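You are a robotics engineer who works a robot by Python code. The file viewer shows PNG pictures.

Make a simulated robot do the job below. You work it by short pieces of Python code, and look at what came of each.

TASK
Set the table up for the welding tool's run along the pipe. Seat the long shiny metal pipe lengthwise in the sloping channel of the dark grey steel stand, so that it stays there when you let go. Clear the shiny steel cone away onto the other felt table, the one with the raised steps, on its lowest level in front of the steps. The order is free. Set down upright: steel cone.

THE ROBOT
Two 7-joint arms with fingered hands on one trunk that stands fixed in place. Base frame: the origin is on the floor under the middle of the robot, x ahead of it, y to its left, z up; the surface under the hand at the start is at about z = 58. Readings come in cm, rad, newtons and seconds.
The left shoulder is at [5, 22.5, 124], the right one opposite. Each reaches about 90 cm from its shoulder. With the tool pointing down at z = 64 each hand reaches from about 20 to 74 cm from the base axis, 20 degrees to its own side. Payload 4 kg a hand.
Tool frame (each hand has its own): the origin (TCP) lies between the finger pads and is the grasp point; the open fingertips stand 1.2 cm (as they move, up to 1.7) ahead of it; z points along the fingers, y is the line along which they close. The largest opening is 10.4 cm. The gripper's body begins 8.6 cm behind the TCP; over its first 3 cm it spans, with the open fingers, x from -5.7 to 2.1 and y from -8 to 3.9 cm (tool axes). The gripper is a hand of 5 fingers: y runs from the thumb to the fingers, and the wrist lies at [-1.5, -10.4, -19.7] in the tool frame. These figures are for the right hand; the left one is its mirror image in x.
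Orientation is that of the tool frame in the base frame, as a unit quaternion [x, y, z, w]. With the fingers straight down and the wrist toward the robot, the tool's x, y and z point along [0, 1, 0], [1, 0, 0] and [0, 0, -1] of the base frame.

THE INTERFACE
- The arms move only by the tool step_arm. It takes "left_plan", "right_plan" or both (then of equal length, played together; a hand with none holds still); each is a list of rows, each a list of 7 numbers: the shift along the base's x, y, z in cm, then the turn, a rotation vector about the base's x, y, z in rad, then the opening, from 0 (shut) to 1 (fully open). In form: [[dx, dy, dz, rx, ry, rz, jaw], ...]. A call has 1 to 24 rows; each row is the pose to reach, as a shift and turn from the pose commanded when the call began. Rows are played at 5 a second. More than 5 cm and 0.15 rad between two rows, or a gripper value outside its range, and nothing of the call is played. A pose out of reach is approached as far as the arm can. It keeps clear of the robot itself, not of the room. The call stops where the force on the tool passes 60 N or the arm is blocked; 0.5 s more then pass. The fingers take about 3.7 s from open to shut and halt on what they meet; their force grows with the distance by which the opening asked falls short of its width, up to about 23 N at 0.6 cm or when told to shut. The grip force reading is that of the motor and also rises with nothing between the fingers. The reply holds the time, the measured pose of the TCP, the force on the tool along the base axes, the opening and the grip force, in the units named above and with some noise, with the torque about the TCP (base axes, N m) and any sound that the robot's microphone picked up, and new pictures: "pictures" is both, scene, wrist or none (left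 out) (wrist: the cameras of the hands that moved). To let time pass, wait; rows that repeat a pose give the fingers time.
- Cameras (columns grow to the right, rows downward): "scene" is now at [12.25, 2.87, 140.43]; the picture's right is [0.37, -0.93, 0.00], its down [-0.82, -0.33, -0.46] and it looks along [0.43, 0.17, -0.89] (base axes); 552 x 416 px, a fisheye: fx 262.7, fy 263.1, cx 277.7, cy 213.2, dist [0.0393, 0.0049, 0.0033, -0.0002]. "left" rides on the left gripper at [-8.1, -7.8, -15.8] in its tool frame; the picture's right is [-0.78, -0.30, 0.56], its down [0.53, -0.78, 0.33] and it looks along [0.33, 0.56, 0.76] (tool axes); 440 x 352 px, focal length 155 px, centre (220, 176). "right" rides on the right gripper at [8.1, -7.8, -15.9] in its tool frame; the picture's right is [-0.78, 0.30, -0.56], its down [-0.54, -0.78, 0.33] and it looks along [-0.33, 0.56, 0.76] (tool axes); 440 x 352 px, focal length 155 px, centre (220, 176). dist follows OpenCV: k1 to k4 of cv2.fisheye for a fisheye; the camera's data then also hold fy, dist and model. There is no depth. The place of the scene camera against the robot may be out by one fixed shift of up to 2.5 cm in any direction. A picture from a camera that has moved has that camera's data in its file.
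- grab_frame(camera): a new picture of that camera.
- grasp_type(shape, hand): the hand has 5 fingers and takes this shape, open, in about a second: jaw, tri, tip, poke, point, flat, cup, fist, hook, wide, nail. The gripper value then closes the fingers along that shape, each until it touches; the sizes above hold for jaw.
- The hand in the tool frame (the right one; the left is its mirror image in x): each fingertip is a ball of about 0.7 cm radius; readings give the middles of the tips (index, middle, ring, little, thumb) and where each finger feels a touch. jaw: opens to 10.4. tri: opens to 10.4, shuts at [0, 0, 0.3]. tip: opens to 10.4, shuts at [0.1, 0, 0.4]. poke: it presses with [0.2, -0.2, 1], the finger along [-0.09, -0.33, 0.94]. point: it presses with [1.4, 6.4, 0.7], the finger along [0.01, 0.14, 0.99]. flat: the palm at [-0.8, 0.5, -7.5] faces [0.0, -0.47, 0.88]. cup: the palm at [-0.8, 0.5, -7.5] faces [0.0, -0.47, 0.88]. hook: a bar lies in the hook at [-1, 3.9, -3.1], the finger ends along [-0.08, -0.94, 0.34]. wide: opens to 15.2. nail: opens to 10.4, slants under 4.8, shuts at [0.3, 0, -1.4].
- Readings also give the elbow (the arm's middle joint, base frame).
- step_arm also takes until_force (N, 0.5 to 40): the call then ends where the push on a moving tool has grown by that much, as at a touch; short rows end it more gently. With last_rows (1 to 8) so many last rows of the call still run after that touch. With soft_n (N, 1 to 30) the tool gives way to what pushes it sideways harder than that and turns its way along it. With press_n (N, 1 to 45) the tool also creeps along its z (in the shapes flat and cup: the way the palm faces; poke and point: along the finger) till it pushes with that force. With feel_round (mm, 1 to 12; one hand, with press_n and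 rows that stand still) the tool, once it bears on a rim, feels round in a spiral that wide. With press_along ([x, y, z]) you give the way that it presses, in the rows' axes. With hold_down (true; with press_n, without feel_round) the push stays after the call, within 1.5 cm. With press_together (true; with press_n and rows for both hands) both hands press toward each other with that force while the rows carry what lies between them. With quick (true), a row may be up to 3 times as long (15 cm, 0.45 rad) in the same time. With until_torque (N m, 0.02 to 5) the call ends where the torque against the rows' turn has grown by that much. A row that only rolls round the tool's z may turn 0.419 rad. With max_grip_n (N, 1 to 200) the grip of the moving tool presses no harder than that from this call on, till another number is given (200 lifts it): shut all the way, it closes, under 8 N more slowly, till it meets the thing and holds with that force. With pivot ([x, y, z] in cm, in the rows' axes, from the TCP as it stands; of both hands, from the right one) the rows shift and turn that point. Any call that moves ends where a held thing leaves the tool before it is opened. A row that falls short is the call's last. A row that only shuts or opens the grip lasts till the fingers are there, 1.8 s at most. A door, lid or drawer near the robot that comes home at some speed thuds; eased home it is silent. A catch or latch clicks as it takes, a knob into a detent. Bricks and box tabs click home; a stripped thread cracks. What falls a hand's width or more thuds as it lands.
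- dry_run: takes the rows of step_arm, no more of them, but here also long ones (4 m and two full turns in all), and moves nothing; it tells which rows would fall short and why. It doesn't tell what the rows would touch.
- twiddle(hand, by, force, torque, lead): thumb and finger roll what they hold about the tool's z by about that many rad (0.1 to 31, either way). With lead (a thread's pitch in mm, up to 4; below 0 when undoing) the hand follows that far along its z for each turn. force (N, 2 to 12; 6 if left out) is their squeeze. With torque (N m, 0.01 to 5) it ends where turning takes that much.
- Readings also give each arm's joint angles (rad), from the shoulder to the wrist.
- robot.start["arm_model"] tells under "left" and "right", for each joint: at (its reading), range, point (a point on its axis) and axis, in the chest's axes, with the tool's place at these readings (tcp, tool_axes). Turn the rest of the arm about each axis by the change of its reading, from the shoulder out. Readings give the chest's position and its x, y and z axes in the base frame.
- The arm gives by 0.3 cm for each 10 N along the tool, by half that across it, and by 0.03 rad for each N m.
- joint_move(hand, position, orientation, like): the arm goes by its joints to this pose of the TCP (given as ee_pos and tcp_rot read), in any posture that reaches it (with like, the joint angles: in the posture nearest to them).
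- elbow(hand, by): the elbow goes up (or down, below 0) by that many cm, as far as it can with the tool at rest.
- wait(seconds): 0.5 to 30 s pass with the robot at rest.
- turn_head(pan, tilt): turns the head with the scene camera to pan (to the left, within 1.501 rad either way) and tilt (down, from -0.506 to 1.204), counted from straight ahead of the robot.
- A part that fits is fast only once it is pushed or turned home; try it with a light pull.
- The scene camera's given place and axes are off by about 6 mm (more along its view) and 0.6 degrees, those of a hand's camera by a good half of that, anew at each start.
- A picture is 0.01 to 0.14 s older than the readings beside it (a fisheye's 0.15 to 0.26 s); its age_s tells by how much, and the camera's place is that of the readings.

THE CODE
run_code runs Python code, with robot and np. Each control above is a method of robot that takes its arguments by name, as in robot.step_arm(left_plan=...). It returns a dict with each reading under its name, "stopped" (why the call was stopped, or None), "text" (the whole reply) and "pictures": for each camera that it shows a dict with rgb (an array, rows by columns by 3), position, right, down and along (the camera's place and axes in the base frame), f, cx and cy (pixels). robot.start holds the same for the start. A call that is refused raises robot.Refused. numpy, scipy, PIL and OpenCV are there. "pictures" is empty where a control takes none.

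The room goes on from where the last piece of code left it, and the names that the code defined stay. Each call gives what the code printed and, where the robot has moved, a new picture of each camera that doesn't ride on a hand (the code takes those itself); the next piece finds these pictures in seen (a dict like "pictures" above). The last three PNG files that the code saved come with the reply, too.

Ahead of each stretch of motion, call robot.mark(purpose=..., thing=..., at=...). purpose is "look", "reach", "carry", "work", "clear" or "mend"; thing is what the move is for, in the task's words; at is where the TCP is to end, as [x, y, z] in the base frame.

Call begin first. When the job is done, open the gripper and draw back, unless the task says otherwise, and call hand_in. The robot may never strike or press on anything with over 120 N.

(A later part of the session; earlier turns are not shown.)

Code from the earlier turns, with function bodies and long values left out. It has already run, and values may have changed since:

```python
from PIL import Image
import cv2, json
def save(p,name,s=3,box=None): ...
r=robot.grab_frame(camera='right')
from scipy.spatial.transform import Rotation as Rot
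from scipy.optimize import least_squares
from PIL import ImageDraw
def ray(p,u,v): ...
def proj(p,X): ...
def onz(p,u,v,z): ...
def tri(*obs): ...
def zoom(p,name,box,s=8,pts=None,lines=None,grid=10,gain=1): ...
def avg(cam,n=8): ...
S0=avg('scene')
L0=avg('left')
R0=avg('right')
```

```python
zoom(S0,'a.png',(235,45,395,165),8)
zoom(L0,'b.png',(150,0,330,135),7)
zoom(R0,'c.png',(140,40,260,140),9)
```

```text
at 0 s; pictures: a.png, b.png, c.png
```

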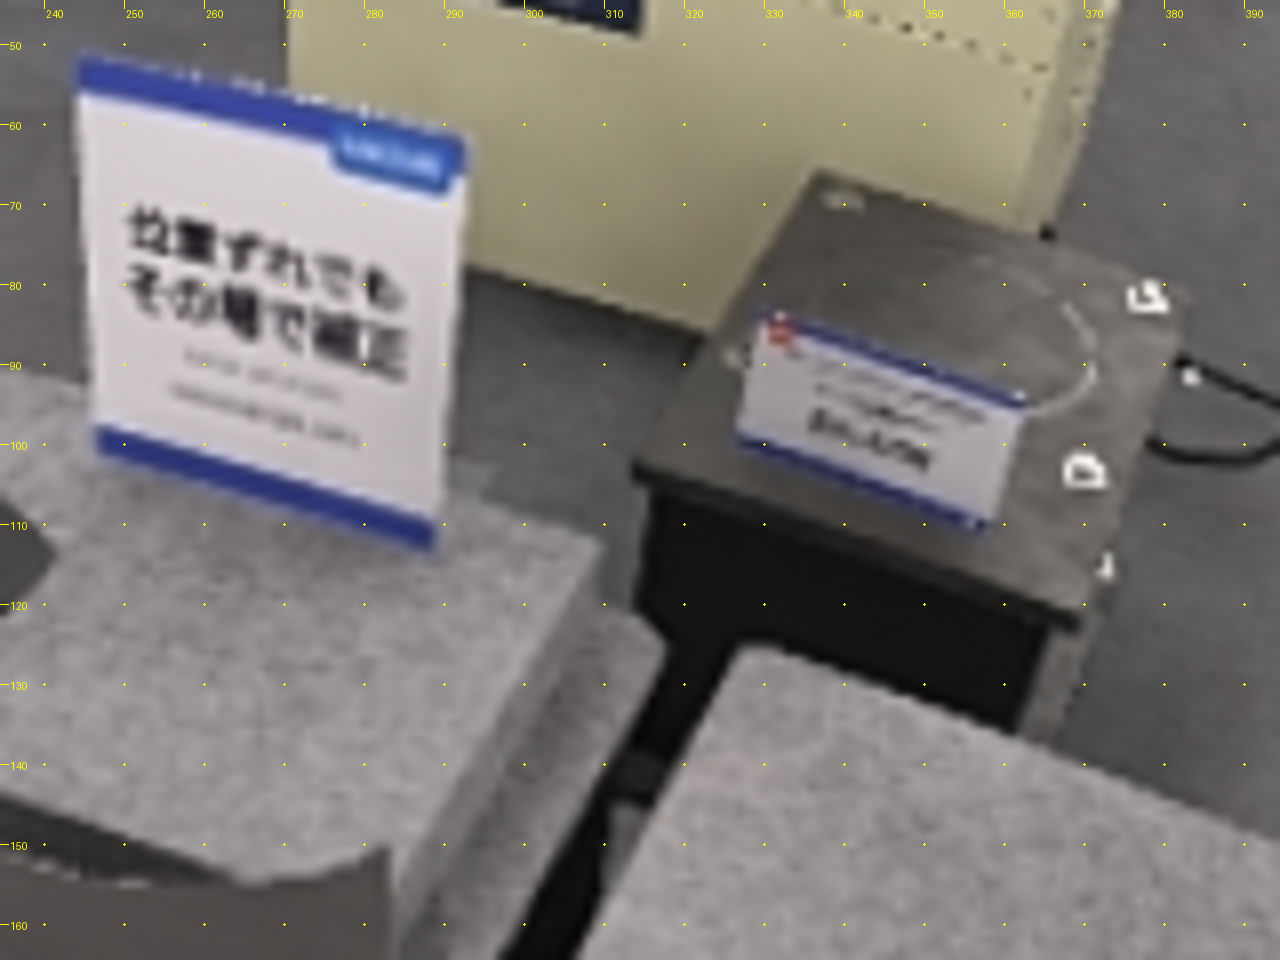

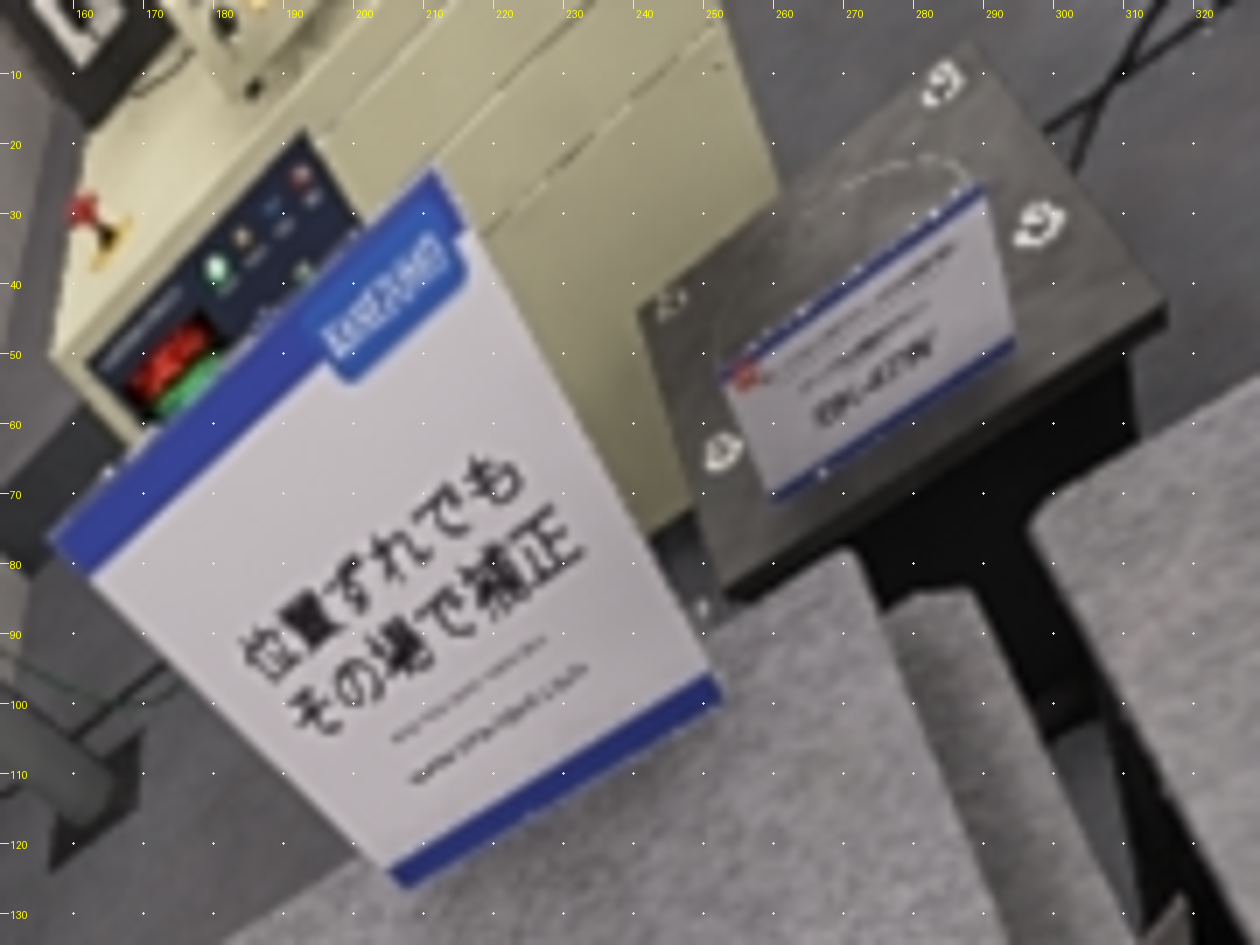

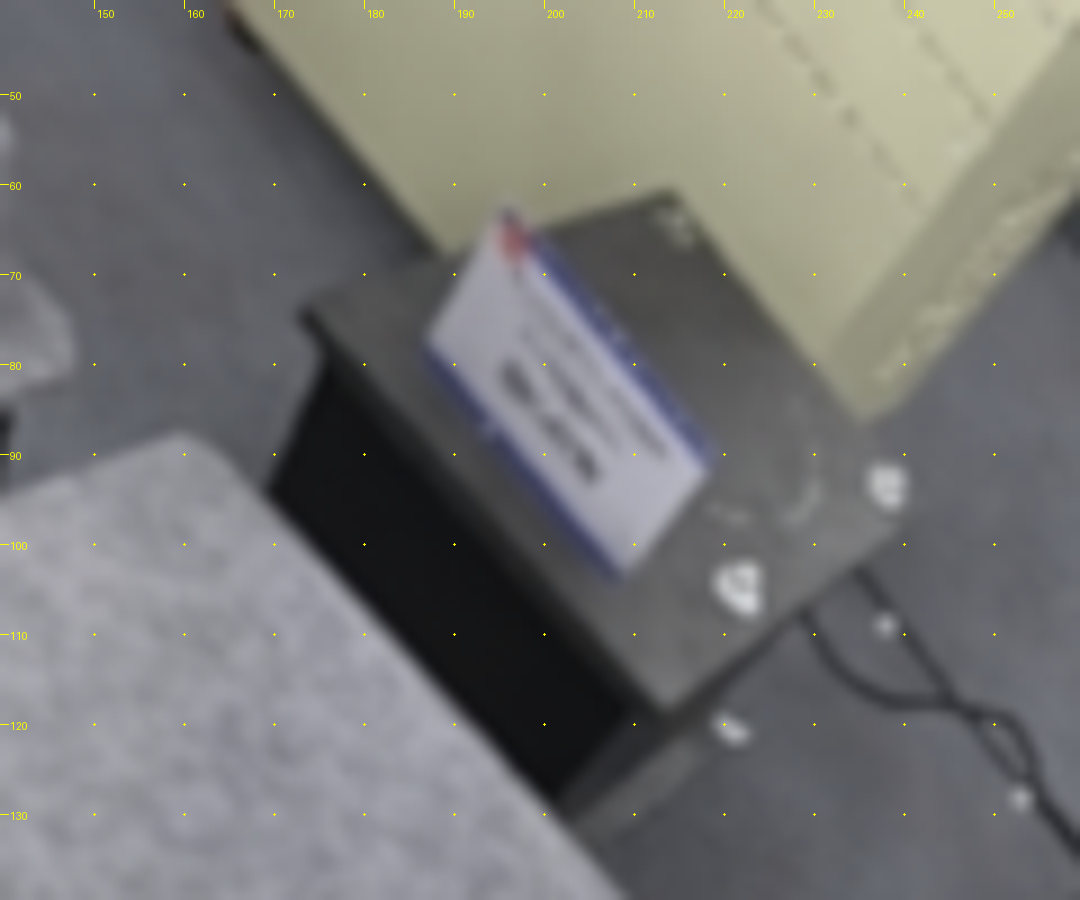

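```python
st=robot.start
def Rq(q): return Rot.from_quat(q).as_matrix()
def adj(p,x):
    # x: shift in camera axes (3), rot in camera axes (3)
    q=dict(p); M=np.stack([p['right'],p['down'],p['along']],1)
    U,_,Vt=np.linalg.svd(M); M=U@Vt
    q['position']=np.array(p['position'])+M@x[:3]
    M2=M@Rot.from_rotvec(x[3:6]).as_matrix()
    q['right'],q['down'],q['along']=M2.T
    if p.get('model')!='fisheye': q['cx']=219.5;q['cy']=175.5
    return q
obs={
'standlow':dict(S=(318.5,204.8),R=(65,170.5),L=(416.3,153)),
'standlow2':dict(S=(324.8,215),R=(63,190.3)),
'rtcorner':dict(S=(327,125.5),R=(160,87.6),L=(296.6,73.5)),
'signbr':dict(S=(288.7,113.5),R=(107.5,33.3),L=(252.8,99.8)),
'signbl':dict(S=(246.5,101),L=(207.5,126.7)),
'signtl':dict(S=(244,51.5),L=(156.3,76.5)),
'signtr':dict(S=(292.9,61.5),L=(211.3,23.2)),
'stepfr':dict(L=(298.5,147),R=(28,73.5)),
'stepbr':dict(S=(309.7,112),L=(271,77.5),R=(141.3,55)),
'red':dict(S=(332,85.8),L=(256,53.2),R=(196.6,66.5)),
'sbl':dict(S=(326.3,99.5),L=(260.3,71.5),R=(186.3,78.8)),
'sbr':dict(S=(358.3,111.3),L=(295,49.5),R=(208.3,104.3)),
'b1':dict(S=(370,103.3),L=(298,31.5),R=(221.8,104.7)),
'b2':dict(S=(378,81.5),L=(284.2,11.5),R=(238,93.4)),
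'boxbl':dict(S=(336.7,65.7),L=(240.5,44),R=(214.3,60.5)),
'h1':dict(S=(235.3,193.5),L=(303,243.3)),
'h2':dict(S=(211.7,183.2),L=(255.5,248.5)),
'sc1':dict(S=(221.5,157.7),L=(234,194.8)),
'sc2':dict(S=(273.2,177.2),L=(308.3,171.5)),
'ptip':dict(S=(283,150),L=(318.5,127)),
'ltfl':dict(S=(131.5,201),L=(169,306)),
'conetip':dict(S=(421.5,272),R=(177,326.5)),
}
names=list(obs)
cams0=dict(S=S0,L=L0,R=R0)
X0=np.array([tri(*[(cams0[c],*uv) for c,uv in obs[n].items()])[0] for n in names])
thL=np.array(st['left_ee_pos'])+Rq(st['left_tcp_rot'])@np.array(st['left_fingertips'][4])
thR=np.array(st['right_ee_pos'])+Rq(st['right_tcp_rot'])@np.array(st['right_fingertips'][4])
print(proj(S0,[thL,thR]),proj(L0,thL),proj(R0,thR))
def res(x):
    c=dict(S=adj(S0,x[:6]),L=adj(L0,x[6:12]),R=adj(R0,x[12:18]))
    X=x[18:].reshape(-1,3); r=[]
    for n,P in zip(names,X):
        for k,uv in obs[n].items(): r+=list((proj(c[k],P)[0]-uv)/(0.5 if n not in('conetip','ltfl','rtcorner','stepfr') else 1.2))
    r+=list((proj(c['S'],thL)[0]-[214.5,155])/1.0)+list((proj(c['S'],thR)[0]-[420.5,192.7])/1.0)
    r+=list(x[:3]/1.5)+list(x[3:6]/0.008)
    for o in (6,12): r+=list(x[o:o+3]/0.25)+list(x[o+3:o+6]/0.005)
    return np.array(r)
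sol=least_squares(res,np.r_[np.zeros(18),X0.ravel()],loss='soft_l1')
x=sol.x; np.set_printoptions(precision=3,suppress=True,linewidth=150)
print(x[:18].reshape(3,6), np.sqrt(np.mean(sol.fun**2)))
for n,P in zip(names,x[18:].reshape(-1,3)): print(n,P)
print(sol.fun)
CAL=dict(scene=x[:6],left=x[6:12],right=x[12:18])
S=adj(S0,CAL['scene']);L=adj(L0,CAL['left']);R=adj(R0,CAL['right'])
print(S['position']-S0['position'])
```

```text
[[217.38504947 147.47054853]
 [423.17307129 186.84777092]] [[239.69347145 253.39799433]] [[197.91452297 254.76568137]]
[[ 0.403 -2.143 -0.328 -0.005  0.006  0.008]
 [-0.021  0.179  0.096 -0.002 -0.004  0.002]
 [-0.066 -0.033 -0.063  0.003  0.    -0.   ]] 0.8149581897412148
standlow [61.559  5.58  60.336]
standlow2 [58.285  2.393 60.409]
rtcorner [103.557  13.45   58.745]
signbr [96.961 30.056 65.456]
signbl [99.598 51.216 64.466]
signtl [99.722 50.361 90.222]
signtr [99.25  29.9   89.834]
stepfr [71.595 24.101 64.939]
stepbr [101.734  21.811  65.072]
red [149.395  20.535  48.791]
sbl [148.088  22.285  38.426]
sbr [146.9     1.6    37.662]
b1 [157.408  -4.388  38.662]
b2 [186.419  -6.534  38.494]
boxbl [194.091  25.503  37.475]
h1 [49.157 30.803 71.972]
h2 [49.829 39.734 72.22 ]
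sc1 [66.226 46.202 63.491]
sc2 [65.188 24.538 62.539]
ptip [65.2   20.962 79.3  ]
ltfl [38.421 75.259 60.714]
conetip [ 49.028 -35.684  61.859]
[ 0.763 -0.37  -0.063 -0.002 -0.053  0.322  0.055  0.086 -0.01  -0.062  0.27  -0.167 -0.044 -0.086  0.066  0.203 -0.538 -0.067 -0.306  0.526 -0.21
 -0.87   0.201  0.174 -0.249  0.018 -1.246 -0.149  0.58  -0.377  0.069  0.079 -0.069 -0.001 -0.001 -0.002 -0.001  0.002  0.473  0.578 -0.13   0.214
  0.187 -0.404  0.174  0.278 -0.151  0.038  0.081 -0.153  0.218  0.462 -0.135  0.124  0.221 -0.365 -0.667 -0.207 -0.155 -0.487 -0.135  1.02   0.
 -0.153  0.258  0.249  0.175 -0.203  0.008  0.208  0.009  0.086  0.251 -0.218  0.257 -0.253  0.059  0.076 -0.299  0.013  0.027 -0.002 -0.011  0.011
 -0.148 -0.043  0.086 -0.041  1.036  0.174 -0.616  0.307 -0.186  0.127  0.031 -0.153  0.216 -0.352  0.044  0.204 -1.461 -3.211  7.516  0.203  0.154
  0.008 -0.093 -0.036 -0.477 -0.078 -0.696  0.258  0.268 -1.428 -0.219 -0.61   0.689  0.962 -0.085  0.717  0.383 -0.376 -0.867  0.325 -0.266 -0.133
 -0.251  0.589  0.039 -0.04 ]
[1.775 0.27  1.279]
at 0 s; pictures: none, as the robot has not moved
```

```python
obs.pop('ltfl'); names=list(obs)
X0=np.array([tri(*[(cams0[c],*uv) for c,uv in obs[n].items()])[0] for n in names])
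sol=least_squares(res,np.r_[np.zeros(18),X0.ravel()],loss='soft_l1'); x=sol.x
print(x[:18].reshape(3,6))
for n,P in zip(names,x[18:].reshape(-1,3)): print(n,P)
CAL=dict(scene=x[:6],left=x[6:12],right=x[12:18])
S=adj(S0,CAL['scene']);L=adj(L0,CAL['left']);R=adj(R0,CAL['right'])
SSHIFT=S['position']-S0['position'];print(SSHIFT)
sil=[(S,163,156.5),(S,190,168),(S,210,176.2),(S,240,189.5),(S,275,205.5),(S,145,180),(S,170,191.5),(S,200,204),(S,230,217.5),(S,262,231.5),
     (L,175,239),(L,230,230.3),(L,290,220),(L,350,210.8),(L,380,206.8),(L,170,279.3),(L,230,276),(L,290,272.5),(L,376,268),(L,400,266.7)]
def f(q):
    A=np.array([q[0],20,q[1]]);B=np.array([q[2],70,q[3]]);a=(B-A)/np.linalg.norm(B-A);r=[]
    for p,u,v in sil:
        o,d=ray(p,u,v);n=np.cross(d,a);n/=np.linalg.norm(n);r.append(abs(n@(o-A))-q[4])
    return r
s=least_squares(f,[50,64,50,64,4.5]);print(s.x,s.fun)
def ortho(p,z,xr=(20,115),yr=(-55,90),s=8):
    xs=np.arange(xr[1],xr[0],-1/s);ys=np.arange(yr[1],yr[0],-1/s)
    Y,X=np.meshgrid(ys,xs);P=np.stack([X.ravel(),Y.ravel(),np.full(X.size,z)],1)
    uv=proj(p,P); bad=((P-p['position'])@p['along'])<1; uv[bad]=-10
    uv=uv.astype(np.float32).reshape(*X.shape,2)
    return cv2.remap(np.asarray(p['rgb']).astype(np.float32),uv[...,0],uv[...,1],cv2.INTER_CUBIC)
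def saveortho(p,z,name,xr=(20,115),yr=(-55,90),s=8):
    im=Image.fromarray(np.clip(ortho(p,z,xr,yr,s),0,255).astype(np.uint8));d=ImageDraw.Draw(im)
    for xx in range((xr[0]//10+1)*10,xr[1],10):
        d.text((2,(xr[1]-xx)*s),str(xx),fill=(255,255,0))
        for yy in range((yr[0]//10+1)*10,yr[1],10):
            a,b=(yr[1]-yy)*s,(xr[1]-xx)*s; d.ellipse([a-1,b-1,a+1,b+1],fill=(255,255,0)); d.text((a,2),str(yy),fill=(255,255,0))
    im.save(name)
saveortho(S,58,'a.png');saveortho(L,58,'b.png');saveortho(R,58,'c.png')
```

```text
[[ 0.275 -2.154 -0.308 -0.005  0.007  0.006]
 [-0.011  0.153  0.086 -0.002 -0.006  0.003]
 [-0.053 -0.034 -0.057  0.003  0.    -0.   ]]
standlow [61.589  5.592 60.246]
standlow2 [58.3    2.376 60.393]
rtcorner [103.632  13.455  58.683]
signbr [97.019 30.077 65.407]
signbl [98.418 50.607 65.467]
signtl [99.215 50.093 90.44 ]
signtr [98.946 29.855 89.959]
stepfr [71.638 24.128 64.884]
stepbr [101.791  21.819  65.035]
red [149.494  20.536  48.743]
sbl [148.242  22.296  38.332]
sbr [147.114   1.582  37.517]
b1 [157.649  -4.419  38.517]
b2 [186.677  -6.57   38.373]
boxbl [194.203  25.497  37.437]
h1 [49.185 30.857 71.821]
h2 [49.871 39.844 72.029]
sc1 [66.527 46.516 62.916]
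sc2 [65.288 24.57  62.339]
ptip [65.208 20.974 79.299]
conetip [ 49.046 -35.686  61.921]
[1.746 0.396 1.267]
[48.507 63.507 51.791 65.621  5.259] [ 0.038  0.004  0.097 -0.067 -0.366  0.621  0.388 -0.2   -0.357 -0.554  0.812  0.282  0.059 -0.307 -0.559  0.306  0.121 -0.042 -0.125 -0.15 ]
at 0 s; pictures: a.png, b.png, c.png
```

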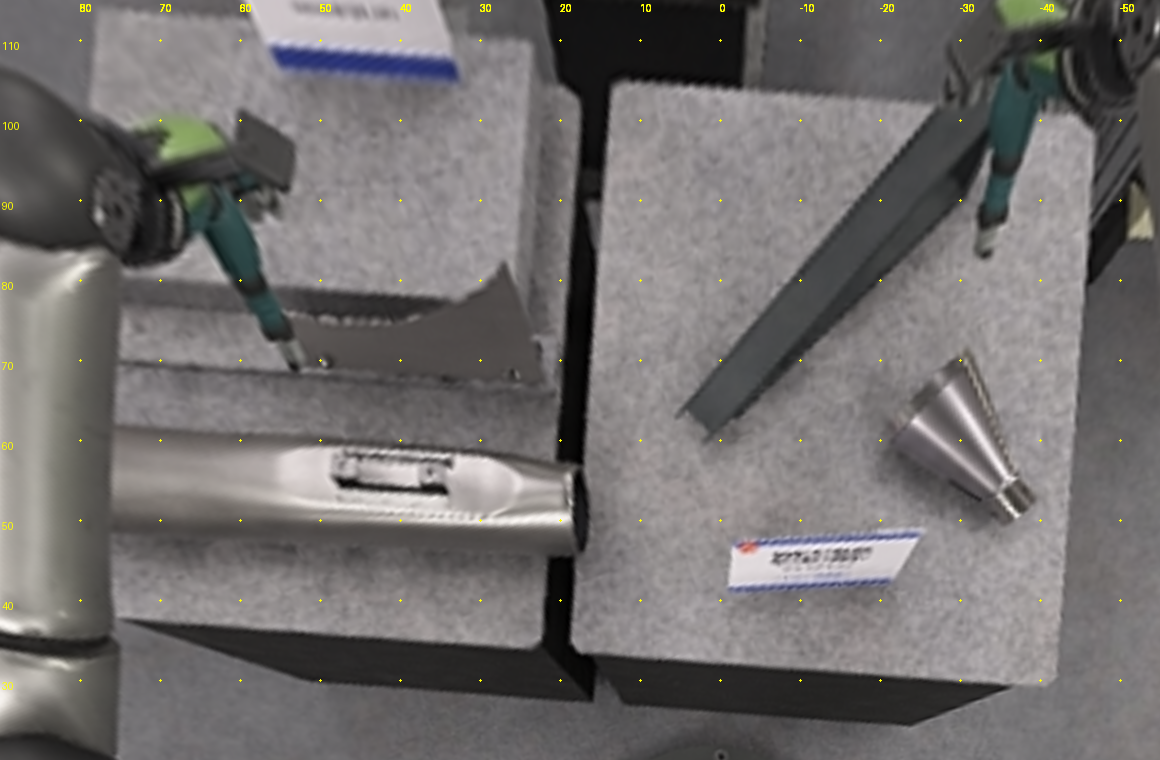

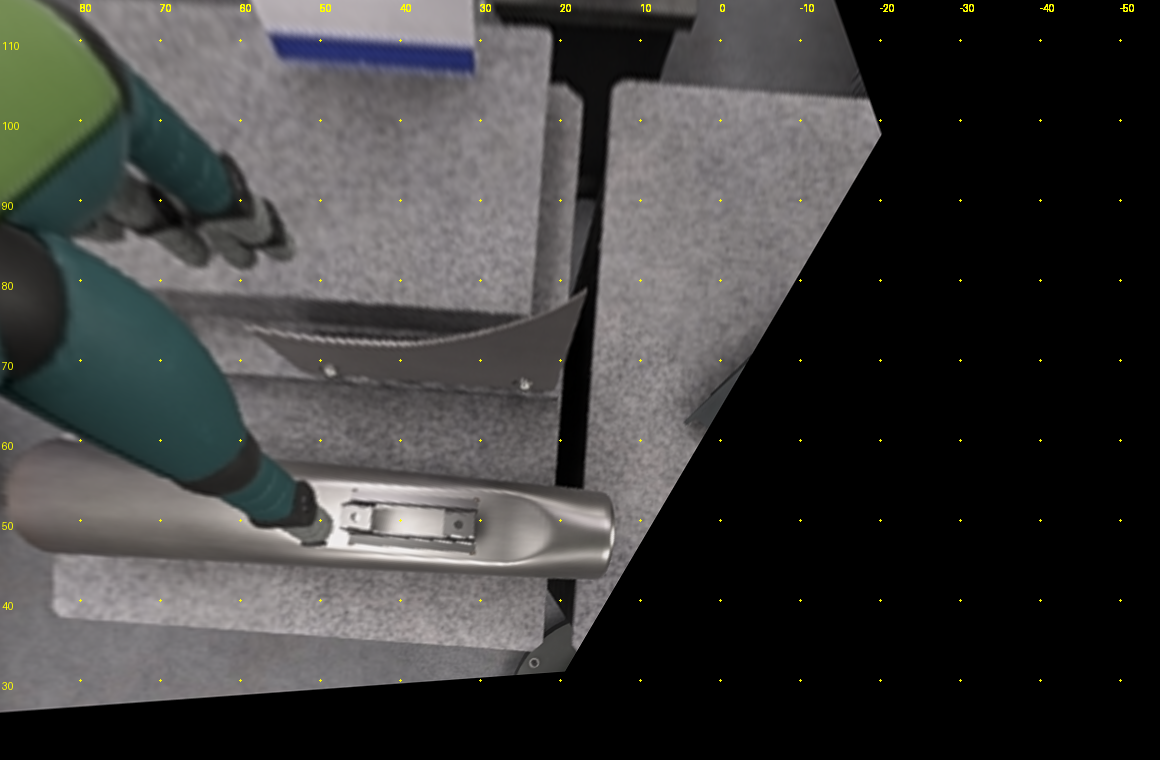

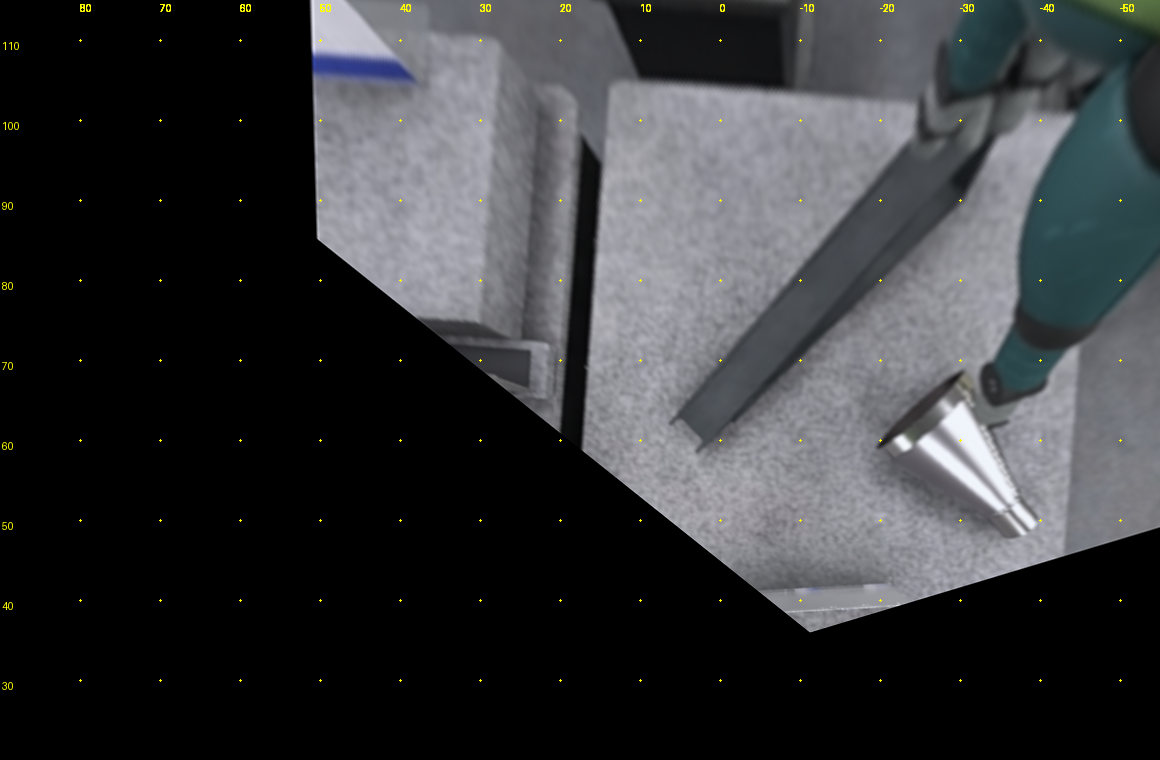

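```python
for p,uv in [(S,(338,211.7)),(S,(380,195)),(S,(416,179.3)),(R,(97,191.5)),(R,(160,189)),(R,(225,186.5))]: print('base',onz(p,*uv,58))
def onplane(p,u,v,P0,n):
    o,d=ray(p,u,v); return o+d*((np.array(P0)-o)@n)/(d@n)
a=np.array([0.688,-0.725,0]);a/=np.linalg.norm(a);n=np.array([-a[1],a[0],0])
Pn=np.array([58.3,2.38,60.3]);Pf=np.array([61.59,5.59,60.3])
for p,uv,P0 in [(S,(324.8,215),Pn),(S,(370,194),Pn),(S,(412,172),Pn),(S,(422,167),Pn),(R,(63,190.3),Pn),(R,(160,184.5),Pn),(R,(225,180),Pn),(R,(238,179),Pn),
                (S,(318.5,204.8),Pf),(S,(370,177.5),Pf),(S,(410,157.5),Pf),(R,(65,170.5),Pf),(R,(150,166.5),Pf),(R,(219,163.7),Pf),(L,(416.3,153),Pf),(L,(428,127),Pf),(L,(439,104),Pf)]:
    X=onplane(p,*uv,P0,n);print(uv,X,'s',round((X-P0)@a,1))
zoom(S0,'a.png',(385,140,445,200),16,gain=1.8)
zoom(R0,'b.png',(190,145,270,205),14,gain=1.8)
zoom(L0,'c.png',(400,90,440,165),14,gain=1.8)
```

```text
base [62.69  -1.852 58.   ]
base [ 76.042 -15.925  58.   ]
base [ 90.384 -30.388  58.   ]
base [62.298 -1.612 58.   ]
base [ 72.852 -12.397  58.   ]
base [ 90.438 -30.415  58.   ]
(324.8, 215) [58.291  2.389 60.431] s -0.0
(370, 194) [ 70.927 -10.926  63.453] s 18.3
(412, 172) [ 83.585 -24.265  68.495] s 36.7
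(422, 167) [ 86.987 -27.85   69.519] s 41.7
(63, 190.3) [58.299  2.381 60.36 ] s -0.0
(160, 184.5) [ 71.486 -11.515  64.025] s 19.2
(225, 180) [ 84.504 -25.234  68.354] s 38.1
(238, 179) [ 87.652 -28.551  69.522] s 42.6
(318.5, 204.8) [61.511  5.673 60.209] s -0.1
(370, 177.5) [75.443 -9.008 66.851] s 20.1
(410, 157.5) [ 87.642 -21.863  71.334] s 37.8
(65, 170.5) [61.591  5.589 60.243] s 0.0
(150, 166.5) [73.08  -6.518 65.178] s 16.7
(219, 163.7) [ 85.969 -20.1    70.342] s 35.4
(416.3, 153) [61.635  5.543 60.178] s 0.1
(428, 127) [67.003 -0.114 57.6  ] s 7.9
(439, 104) [71.857 -5.229 55.996] s 14.9
at 0 s; pictures: a.png, b.png, c.png
```

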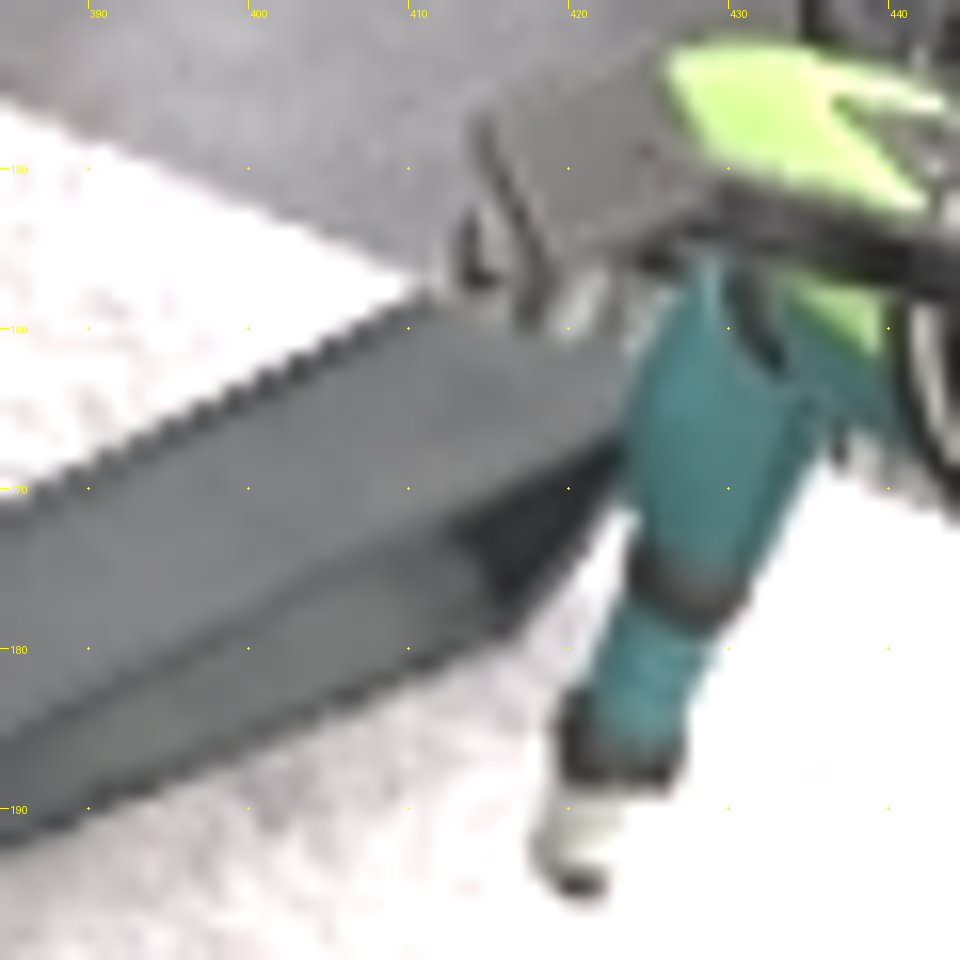

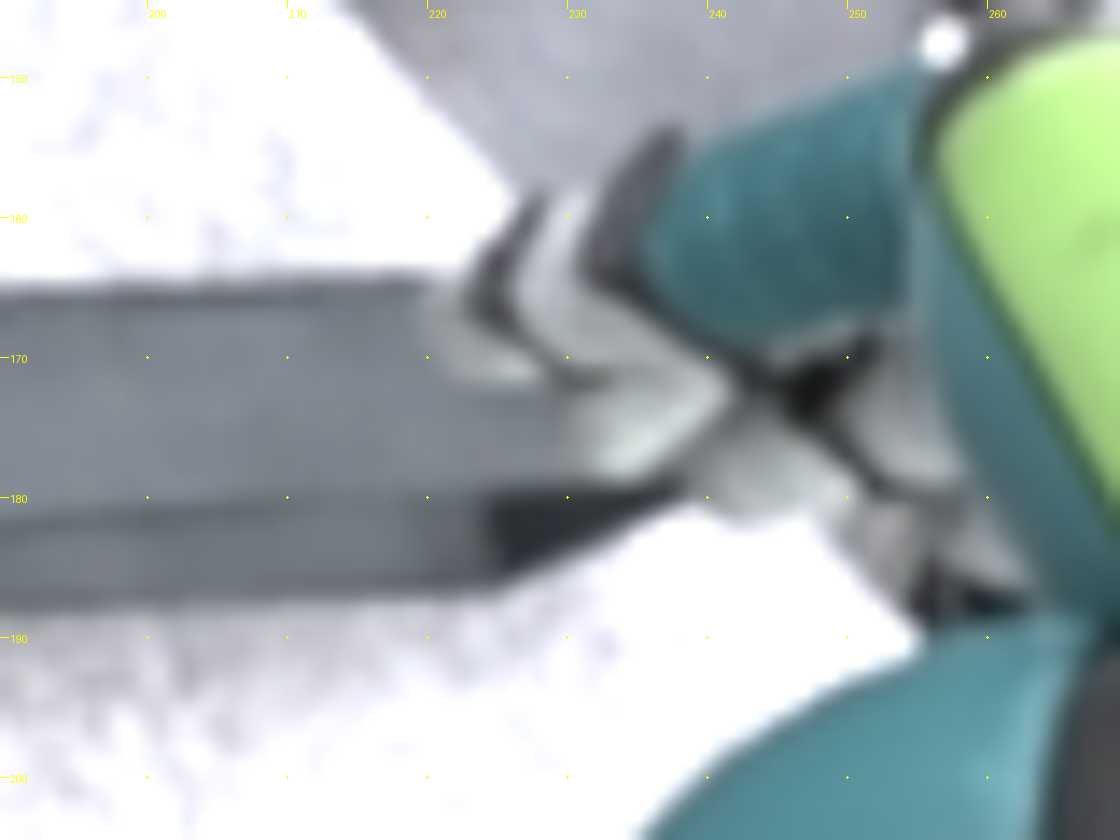

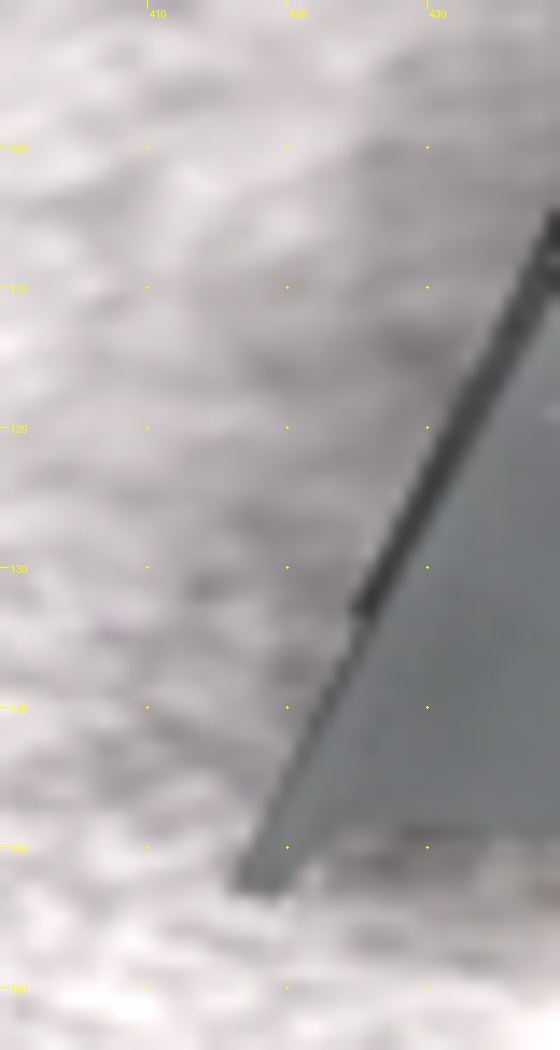

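```python
saveortho(S,63.5,'a.png',(36,64),(10,86),18);saveortho(L,63.5,'b.png',(36,64),(10,86),18)
zoom(S0,'c.png',(185,160,295,245),12)
```

```text
at 0 s; pictures: a.png, b.png, c.png
```

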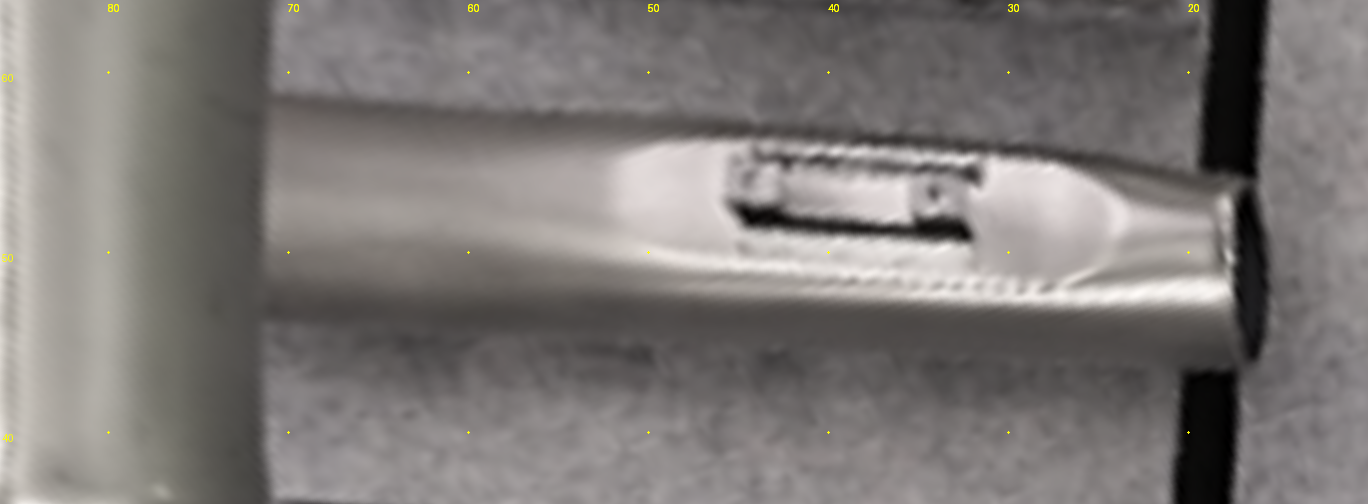

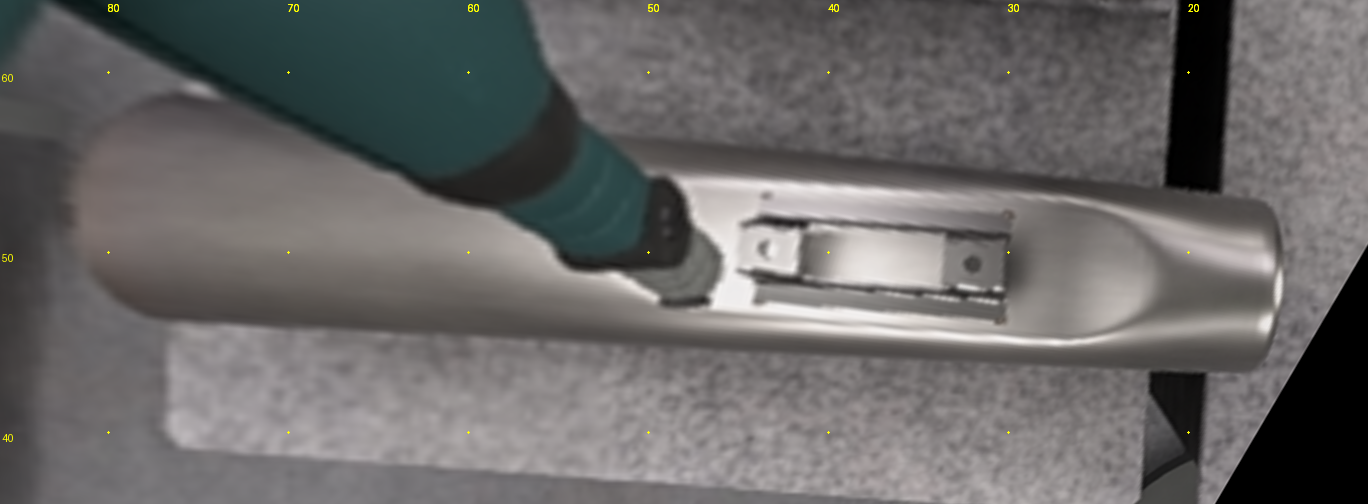

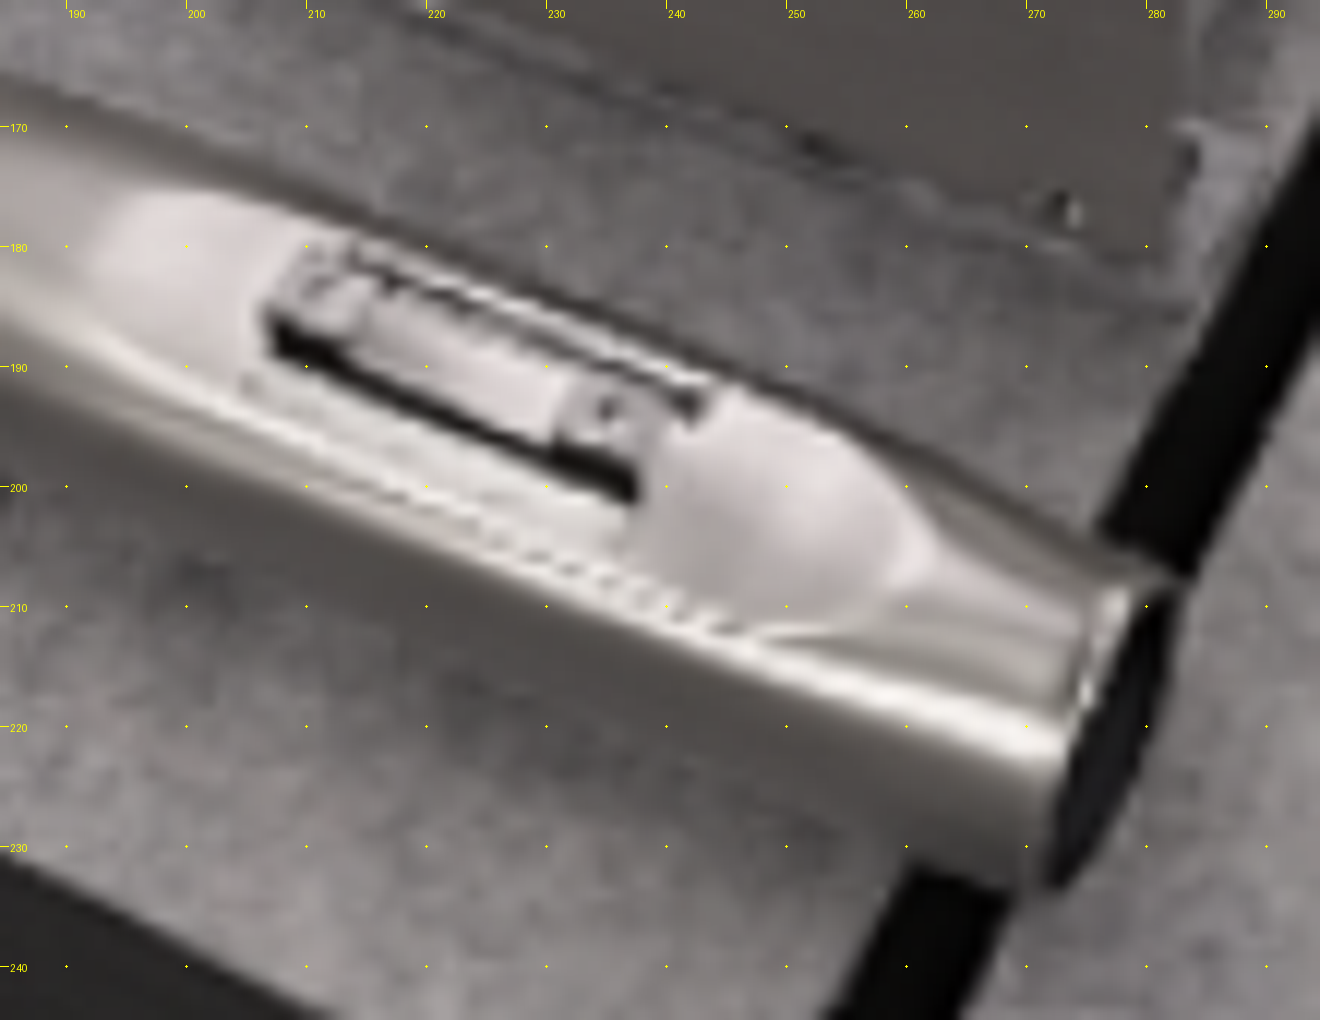

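```python
def unit(v): v=np.array(v,float); return v/np.linalg.norm(v)
def circ(c,a,r,n=48):
    a=unit(a);e1=unit(np.cross(a,[0.01,0.02,1]) if abs(a[2])<0.95 else np.cross(a,[1,0,0]));e2=np.cross(a,e1);t=np.linspace(0,2*np.pi,n+1)
    return np.array(c)+r*(np.outer(np.cos(t),e1)+np.outer(np.sin(t),e2))
def d2poly(P,uv):
    A=P[:-1];B=P[1:];t=np.clip(((uv-A)*(B-A)).sum(1)/(((B-A)**2).sum(1)+1e-9),0,1)
    return np.min(np.linalg.norm(A+(B-A)*t[:,None]-uv,axis=1))
def dhull(P,uv):
    h=cv2.convexHull((P*100).astype(np.float32)); return cv2.pointPolygonTest(h,(uv[0]*100.,uv[1]*100.),True)/100
def conem(q):
    c=q[:3];ax=np.array([np.cos(q[3])*np.cos(q[4]),np.sin(q[3])*np.cos(q[4]),np.sin(q[4])]);R1,r2,h1,h2,h3=q[5:10]
    return c,ax,[circ(c,ax,R1),circ(c+ax*h1,ax,R1),circ(c+ax*h2,ax,r2),circ(c+ax*h3,ax,r2)]
def f(q):
    c,ax,C=conem(q);r=[]
    for p,i,uvs in [(R,0,[(146.7,244.8),(197,235.5),(172,243),(171,237.7),(158,244.8),(186,239.5),(158,240.5),(185,235.3)]),
                    (R,1,[(158,254),(166,252),(183,248),(189,246)]),(R,2,[(175,309),(182,307.5)]),(R,3,[(175,328.6),(182,326.3),(170,327.5)]),
                    (S,0,[(397,223.7),(408,218.7),(389,228)]),(S,1,[(394,231),(405.5,225),(389,234)]),(S,2,[(416,262.5),(420,260)]),(S,3,[(420,272.7),(424,270.5)])]:
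        P=proj(p,C[i]); r+=[d2poly(P,np.array(uv)) for uv in uvs]
    for p,i,uvs in [(R,1,[(153,268),(160,289),(165,303),(191.5,270),(188.5,290),(186.3,304)]),(R,2,[(167.3,318),(186.5,316)]),
                    (S,1,[(392,244),(402,254.5),(409,262),(417,232),(420,248)]),(S,2,[(413.5,269),(425,263.5)])]:
        P=proj(p,np.r_[C[i],C[i+1]]); r+=[dhull(P,uv) for uv in uvs]
    r+=[(C[1][:,2].min()-58)*4,(C[3][:,2].min()-58)*4]
    return r
s=least_squares(f,[62,-24,64,np.radians(-141),-0.25,6,2.1,2,14.5,18],diff_step=1e-3)
CQ=s.x;print(CQ,np.degrees(CQ[3:5]),s.fun)
c,ax,C=conem(CQ)
zoom(R,'a.png',(130,220,220,340),8,lines=C);zoom(S,'b.png',(370,205,440,285),12,lines=C)

AM=st['arm_model'];CH=np.array([0,0,124.])
def fk(h,q,full=False):
    m=AM[h];Rm=np.eye(3);t=np.zeros(3);pts=[]
    for i in range(7):
        p=np.array(m['point'][i]);Ri=Rot.from_rotvec(unit(m['axis'][i])*(q[i]-m['at'][i])).as_matrix()
        pts.append(Rm@p+t+CH)
        t=t+Rm@(p-Ri@p);Rm=Rm@Ri
    P=Rm@np.array(m['tcp'])+t+CH;T=Rm@np.array(m['tool_axes']).T
    return (P,T,np.array(pts)) if full else (P,T)
def ik(h,P,T,q0=None,w=0.02,marg=0.03):
    m=AM[h];rg=np.array(m['range']);q0=np.array(m['at'] if q0 is None else q0);q0=np.clip(q0,rg[:,0]+marg+1e-4,rg[:,1]-marg-1e-4)
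    def g(q):
        p,t=fk(h,q);return np.r_[p-P,20*Rot.from_matrix(t@T.T).as_rotvec(),w*(q-q0)]
    s=least_squares(g,q0,bounds=(rg[:,0]+marg,rg[:,1]-marg));return s.x,np.linalg.norm(s.fun[:6])
for e in (0.035,0.2,0.3,0.4,0.5,0.6,0.8):
    q=np.array(AM['left']['at']);q[3]=e;pts=fk('left',q,True)[2];print(e,np.linalg.norm(pts[5]-pts[1]))
```

```text
[ 62.719 -23.251  63.155  -2.379  -0.102   5.572   2.302   2.889  14.439  18.01 ] [-136.307   -5.823] [ 2.434  2.168  0.455  0.783  0.401  0.791  0.611  0.236  2.431  2.989  2.107  0.358  0.893  0.321  0.348  0.012  1.058  0.589  0.762  0.177  3.237
  2.928  3.264  0.507  0.23   0.903  0.826 -0.041 -0.134  0.12   0.577  0.104 -0.615  0.399  1.1    0.096  0.351  0.428 -0.151  0.191  0.596 -0.046
 -2.725  4.149]
0.035 68.05323679913323
0.2 68.05364197102337
0.3 67.8286501045013
0.4 67.43426951798244
0.5 66.87148856648082
0.6 66.14171773985471
0.8 64.18893760869535
at 0 s; pictures: a.png, b.png
```

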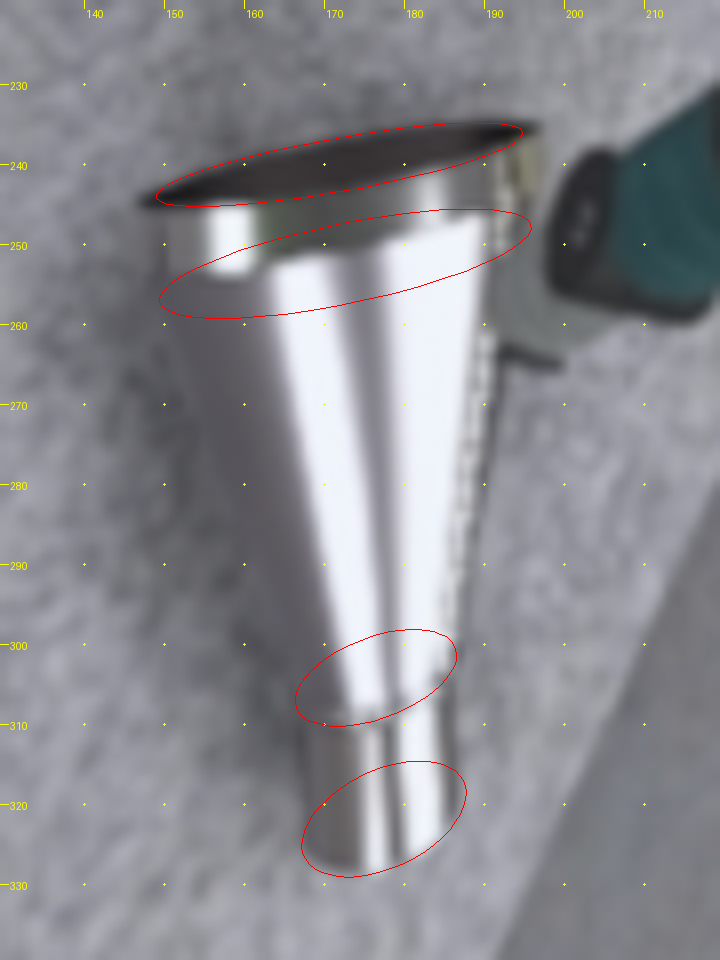

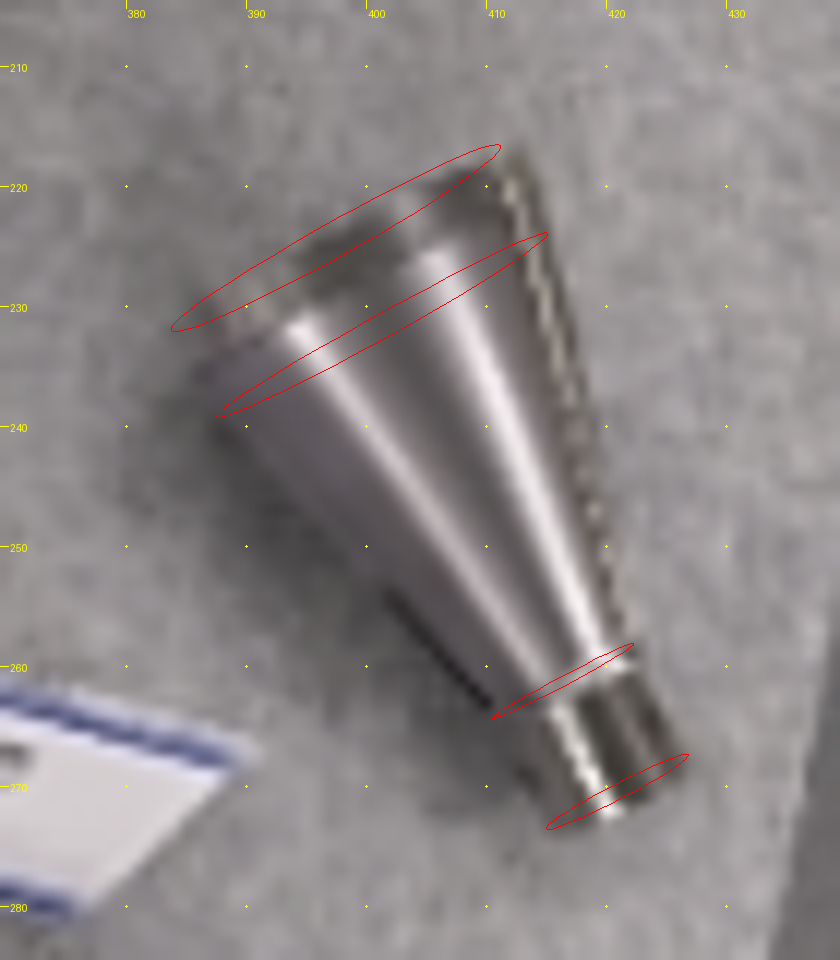

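```python
def dhull(P,uv):
    from scipy.spatial import ConvexHull
    e=ConvexHull(P).equations; return (e[:,:2]@np.array(uv)+e[:,2]).max()
def conefit(q,tablew=4):
    c,ax,C=conem(q);r=[]
    up=lambda i: C[i][24:] if C[i][36,2]>C[i][12,2] else C[i][:25]
    lo=lambda i: C[i][:25] if C[i][36,2]>C[i][12,2] else C[i][24:]
    for p,A,uvs in [(R,C[0],[(147,244.8),(196.5,235.5)]),(R,up(0),[(172,243),(158,244.8),(186,239.5)]),(R,lo(0),[(171,237.7),(158,240.5),(185,235.3)]),
                    (R,up(1),[(158,254),(166,252),(183,248),(189,246)]),(R,up(2),[(175,309),(182,307.5)]),(R,up(3),[(175,328.6),(182,326.3),(170,327.5)]),
                    (S,up(0),[(397,223.7),(408,218.7),(389,228)]),(S,up(1),[(394,231),(405.5,225),(389,234)]),(S,up(2),[(416,262.5),(420,260)]),(S,up(3),[(420,272.7),(424,270.5)])]:
        P=proj(p,A); r+=[d2poly(P,np.array(uv)) for uv in uvs]
    for p,i,uvs in [(R,1,[(153,268),(160,289),(165,303),(191.5,270),(188.5,290),(186.3,304)]),(R,2,[(167.3,318),(186.5,316)]),
                    (S,1,[(392,244),(402,254.5),(409,262),(417,232),(420,248)]),(S,2,[(413.5,269),(425,263.5)])]:
        P=proj(p,np.r_[C[i],C[i+1]]); r+=[dhull(P,uv) for uv in uvs]
    r+=[(C[1][:,2].min()-58)*tablew,(C[3][:,2].min()-58)*tablew]
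    return r
for tw in (0,3):
    s=least_squares(conefit,[62.6,-23.4,64,np.radians(-138),-0.2,6,2.2,2,14.5,18],args=(tw,),x_scale=[1,1,1,.05,.05,1,1,1,1,1])
    CQ=s.x;print(CQ,np.degrees(CQ[3:5]),np.sqrt(np.mean(s.fun**2)),[c[:,2].min() for c in conem(CQ)[2]])
c,ax,C=conem(CQ)
zoom(R,'a.png',(130,220,220,340),8,lines=C);zoom(S,'b.png',(370,205,440,285),12,lines=C)
```

```text
[ 62.804 -23.458  62.376  -2.382  -0.069   6.028   2.185   1.668  14.545  18.096] [-136.47    -3.964] 0.48687599343821575 [np.float64(56.3621409117323), np.float64(56.2468023291881), np.float64(59.19068532848693), np.float64(58.94517191642222)]
[ 62.685 -23.157  63.061  -2.363  -0.113   5.717   2.303   1.575  14.578  18.188] [-135.388   -6.492] 0.8187898158878149 [np.float64(57.38123442304254), np.float64(57.20311796662891), np.float64(59.124702210202834), np.float64(58.716505605880975)]
at 0 s; pictures: a.png, b.png
```

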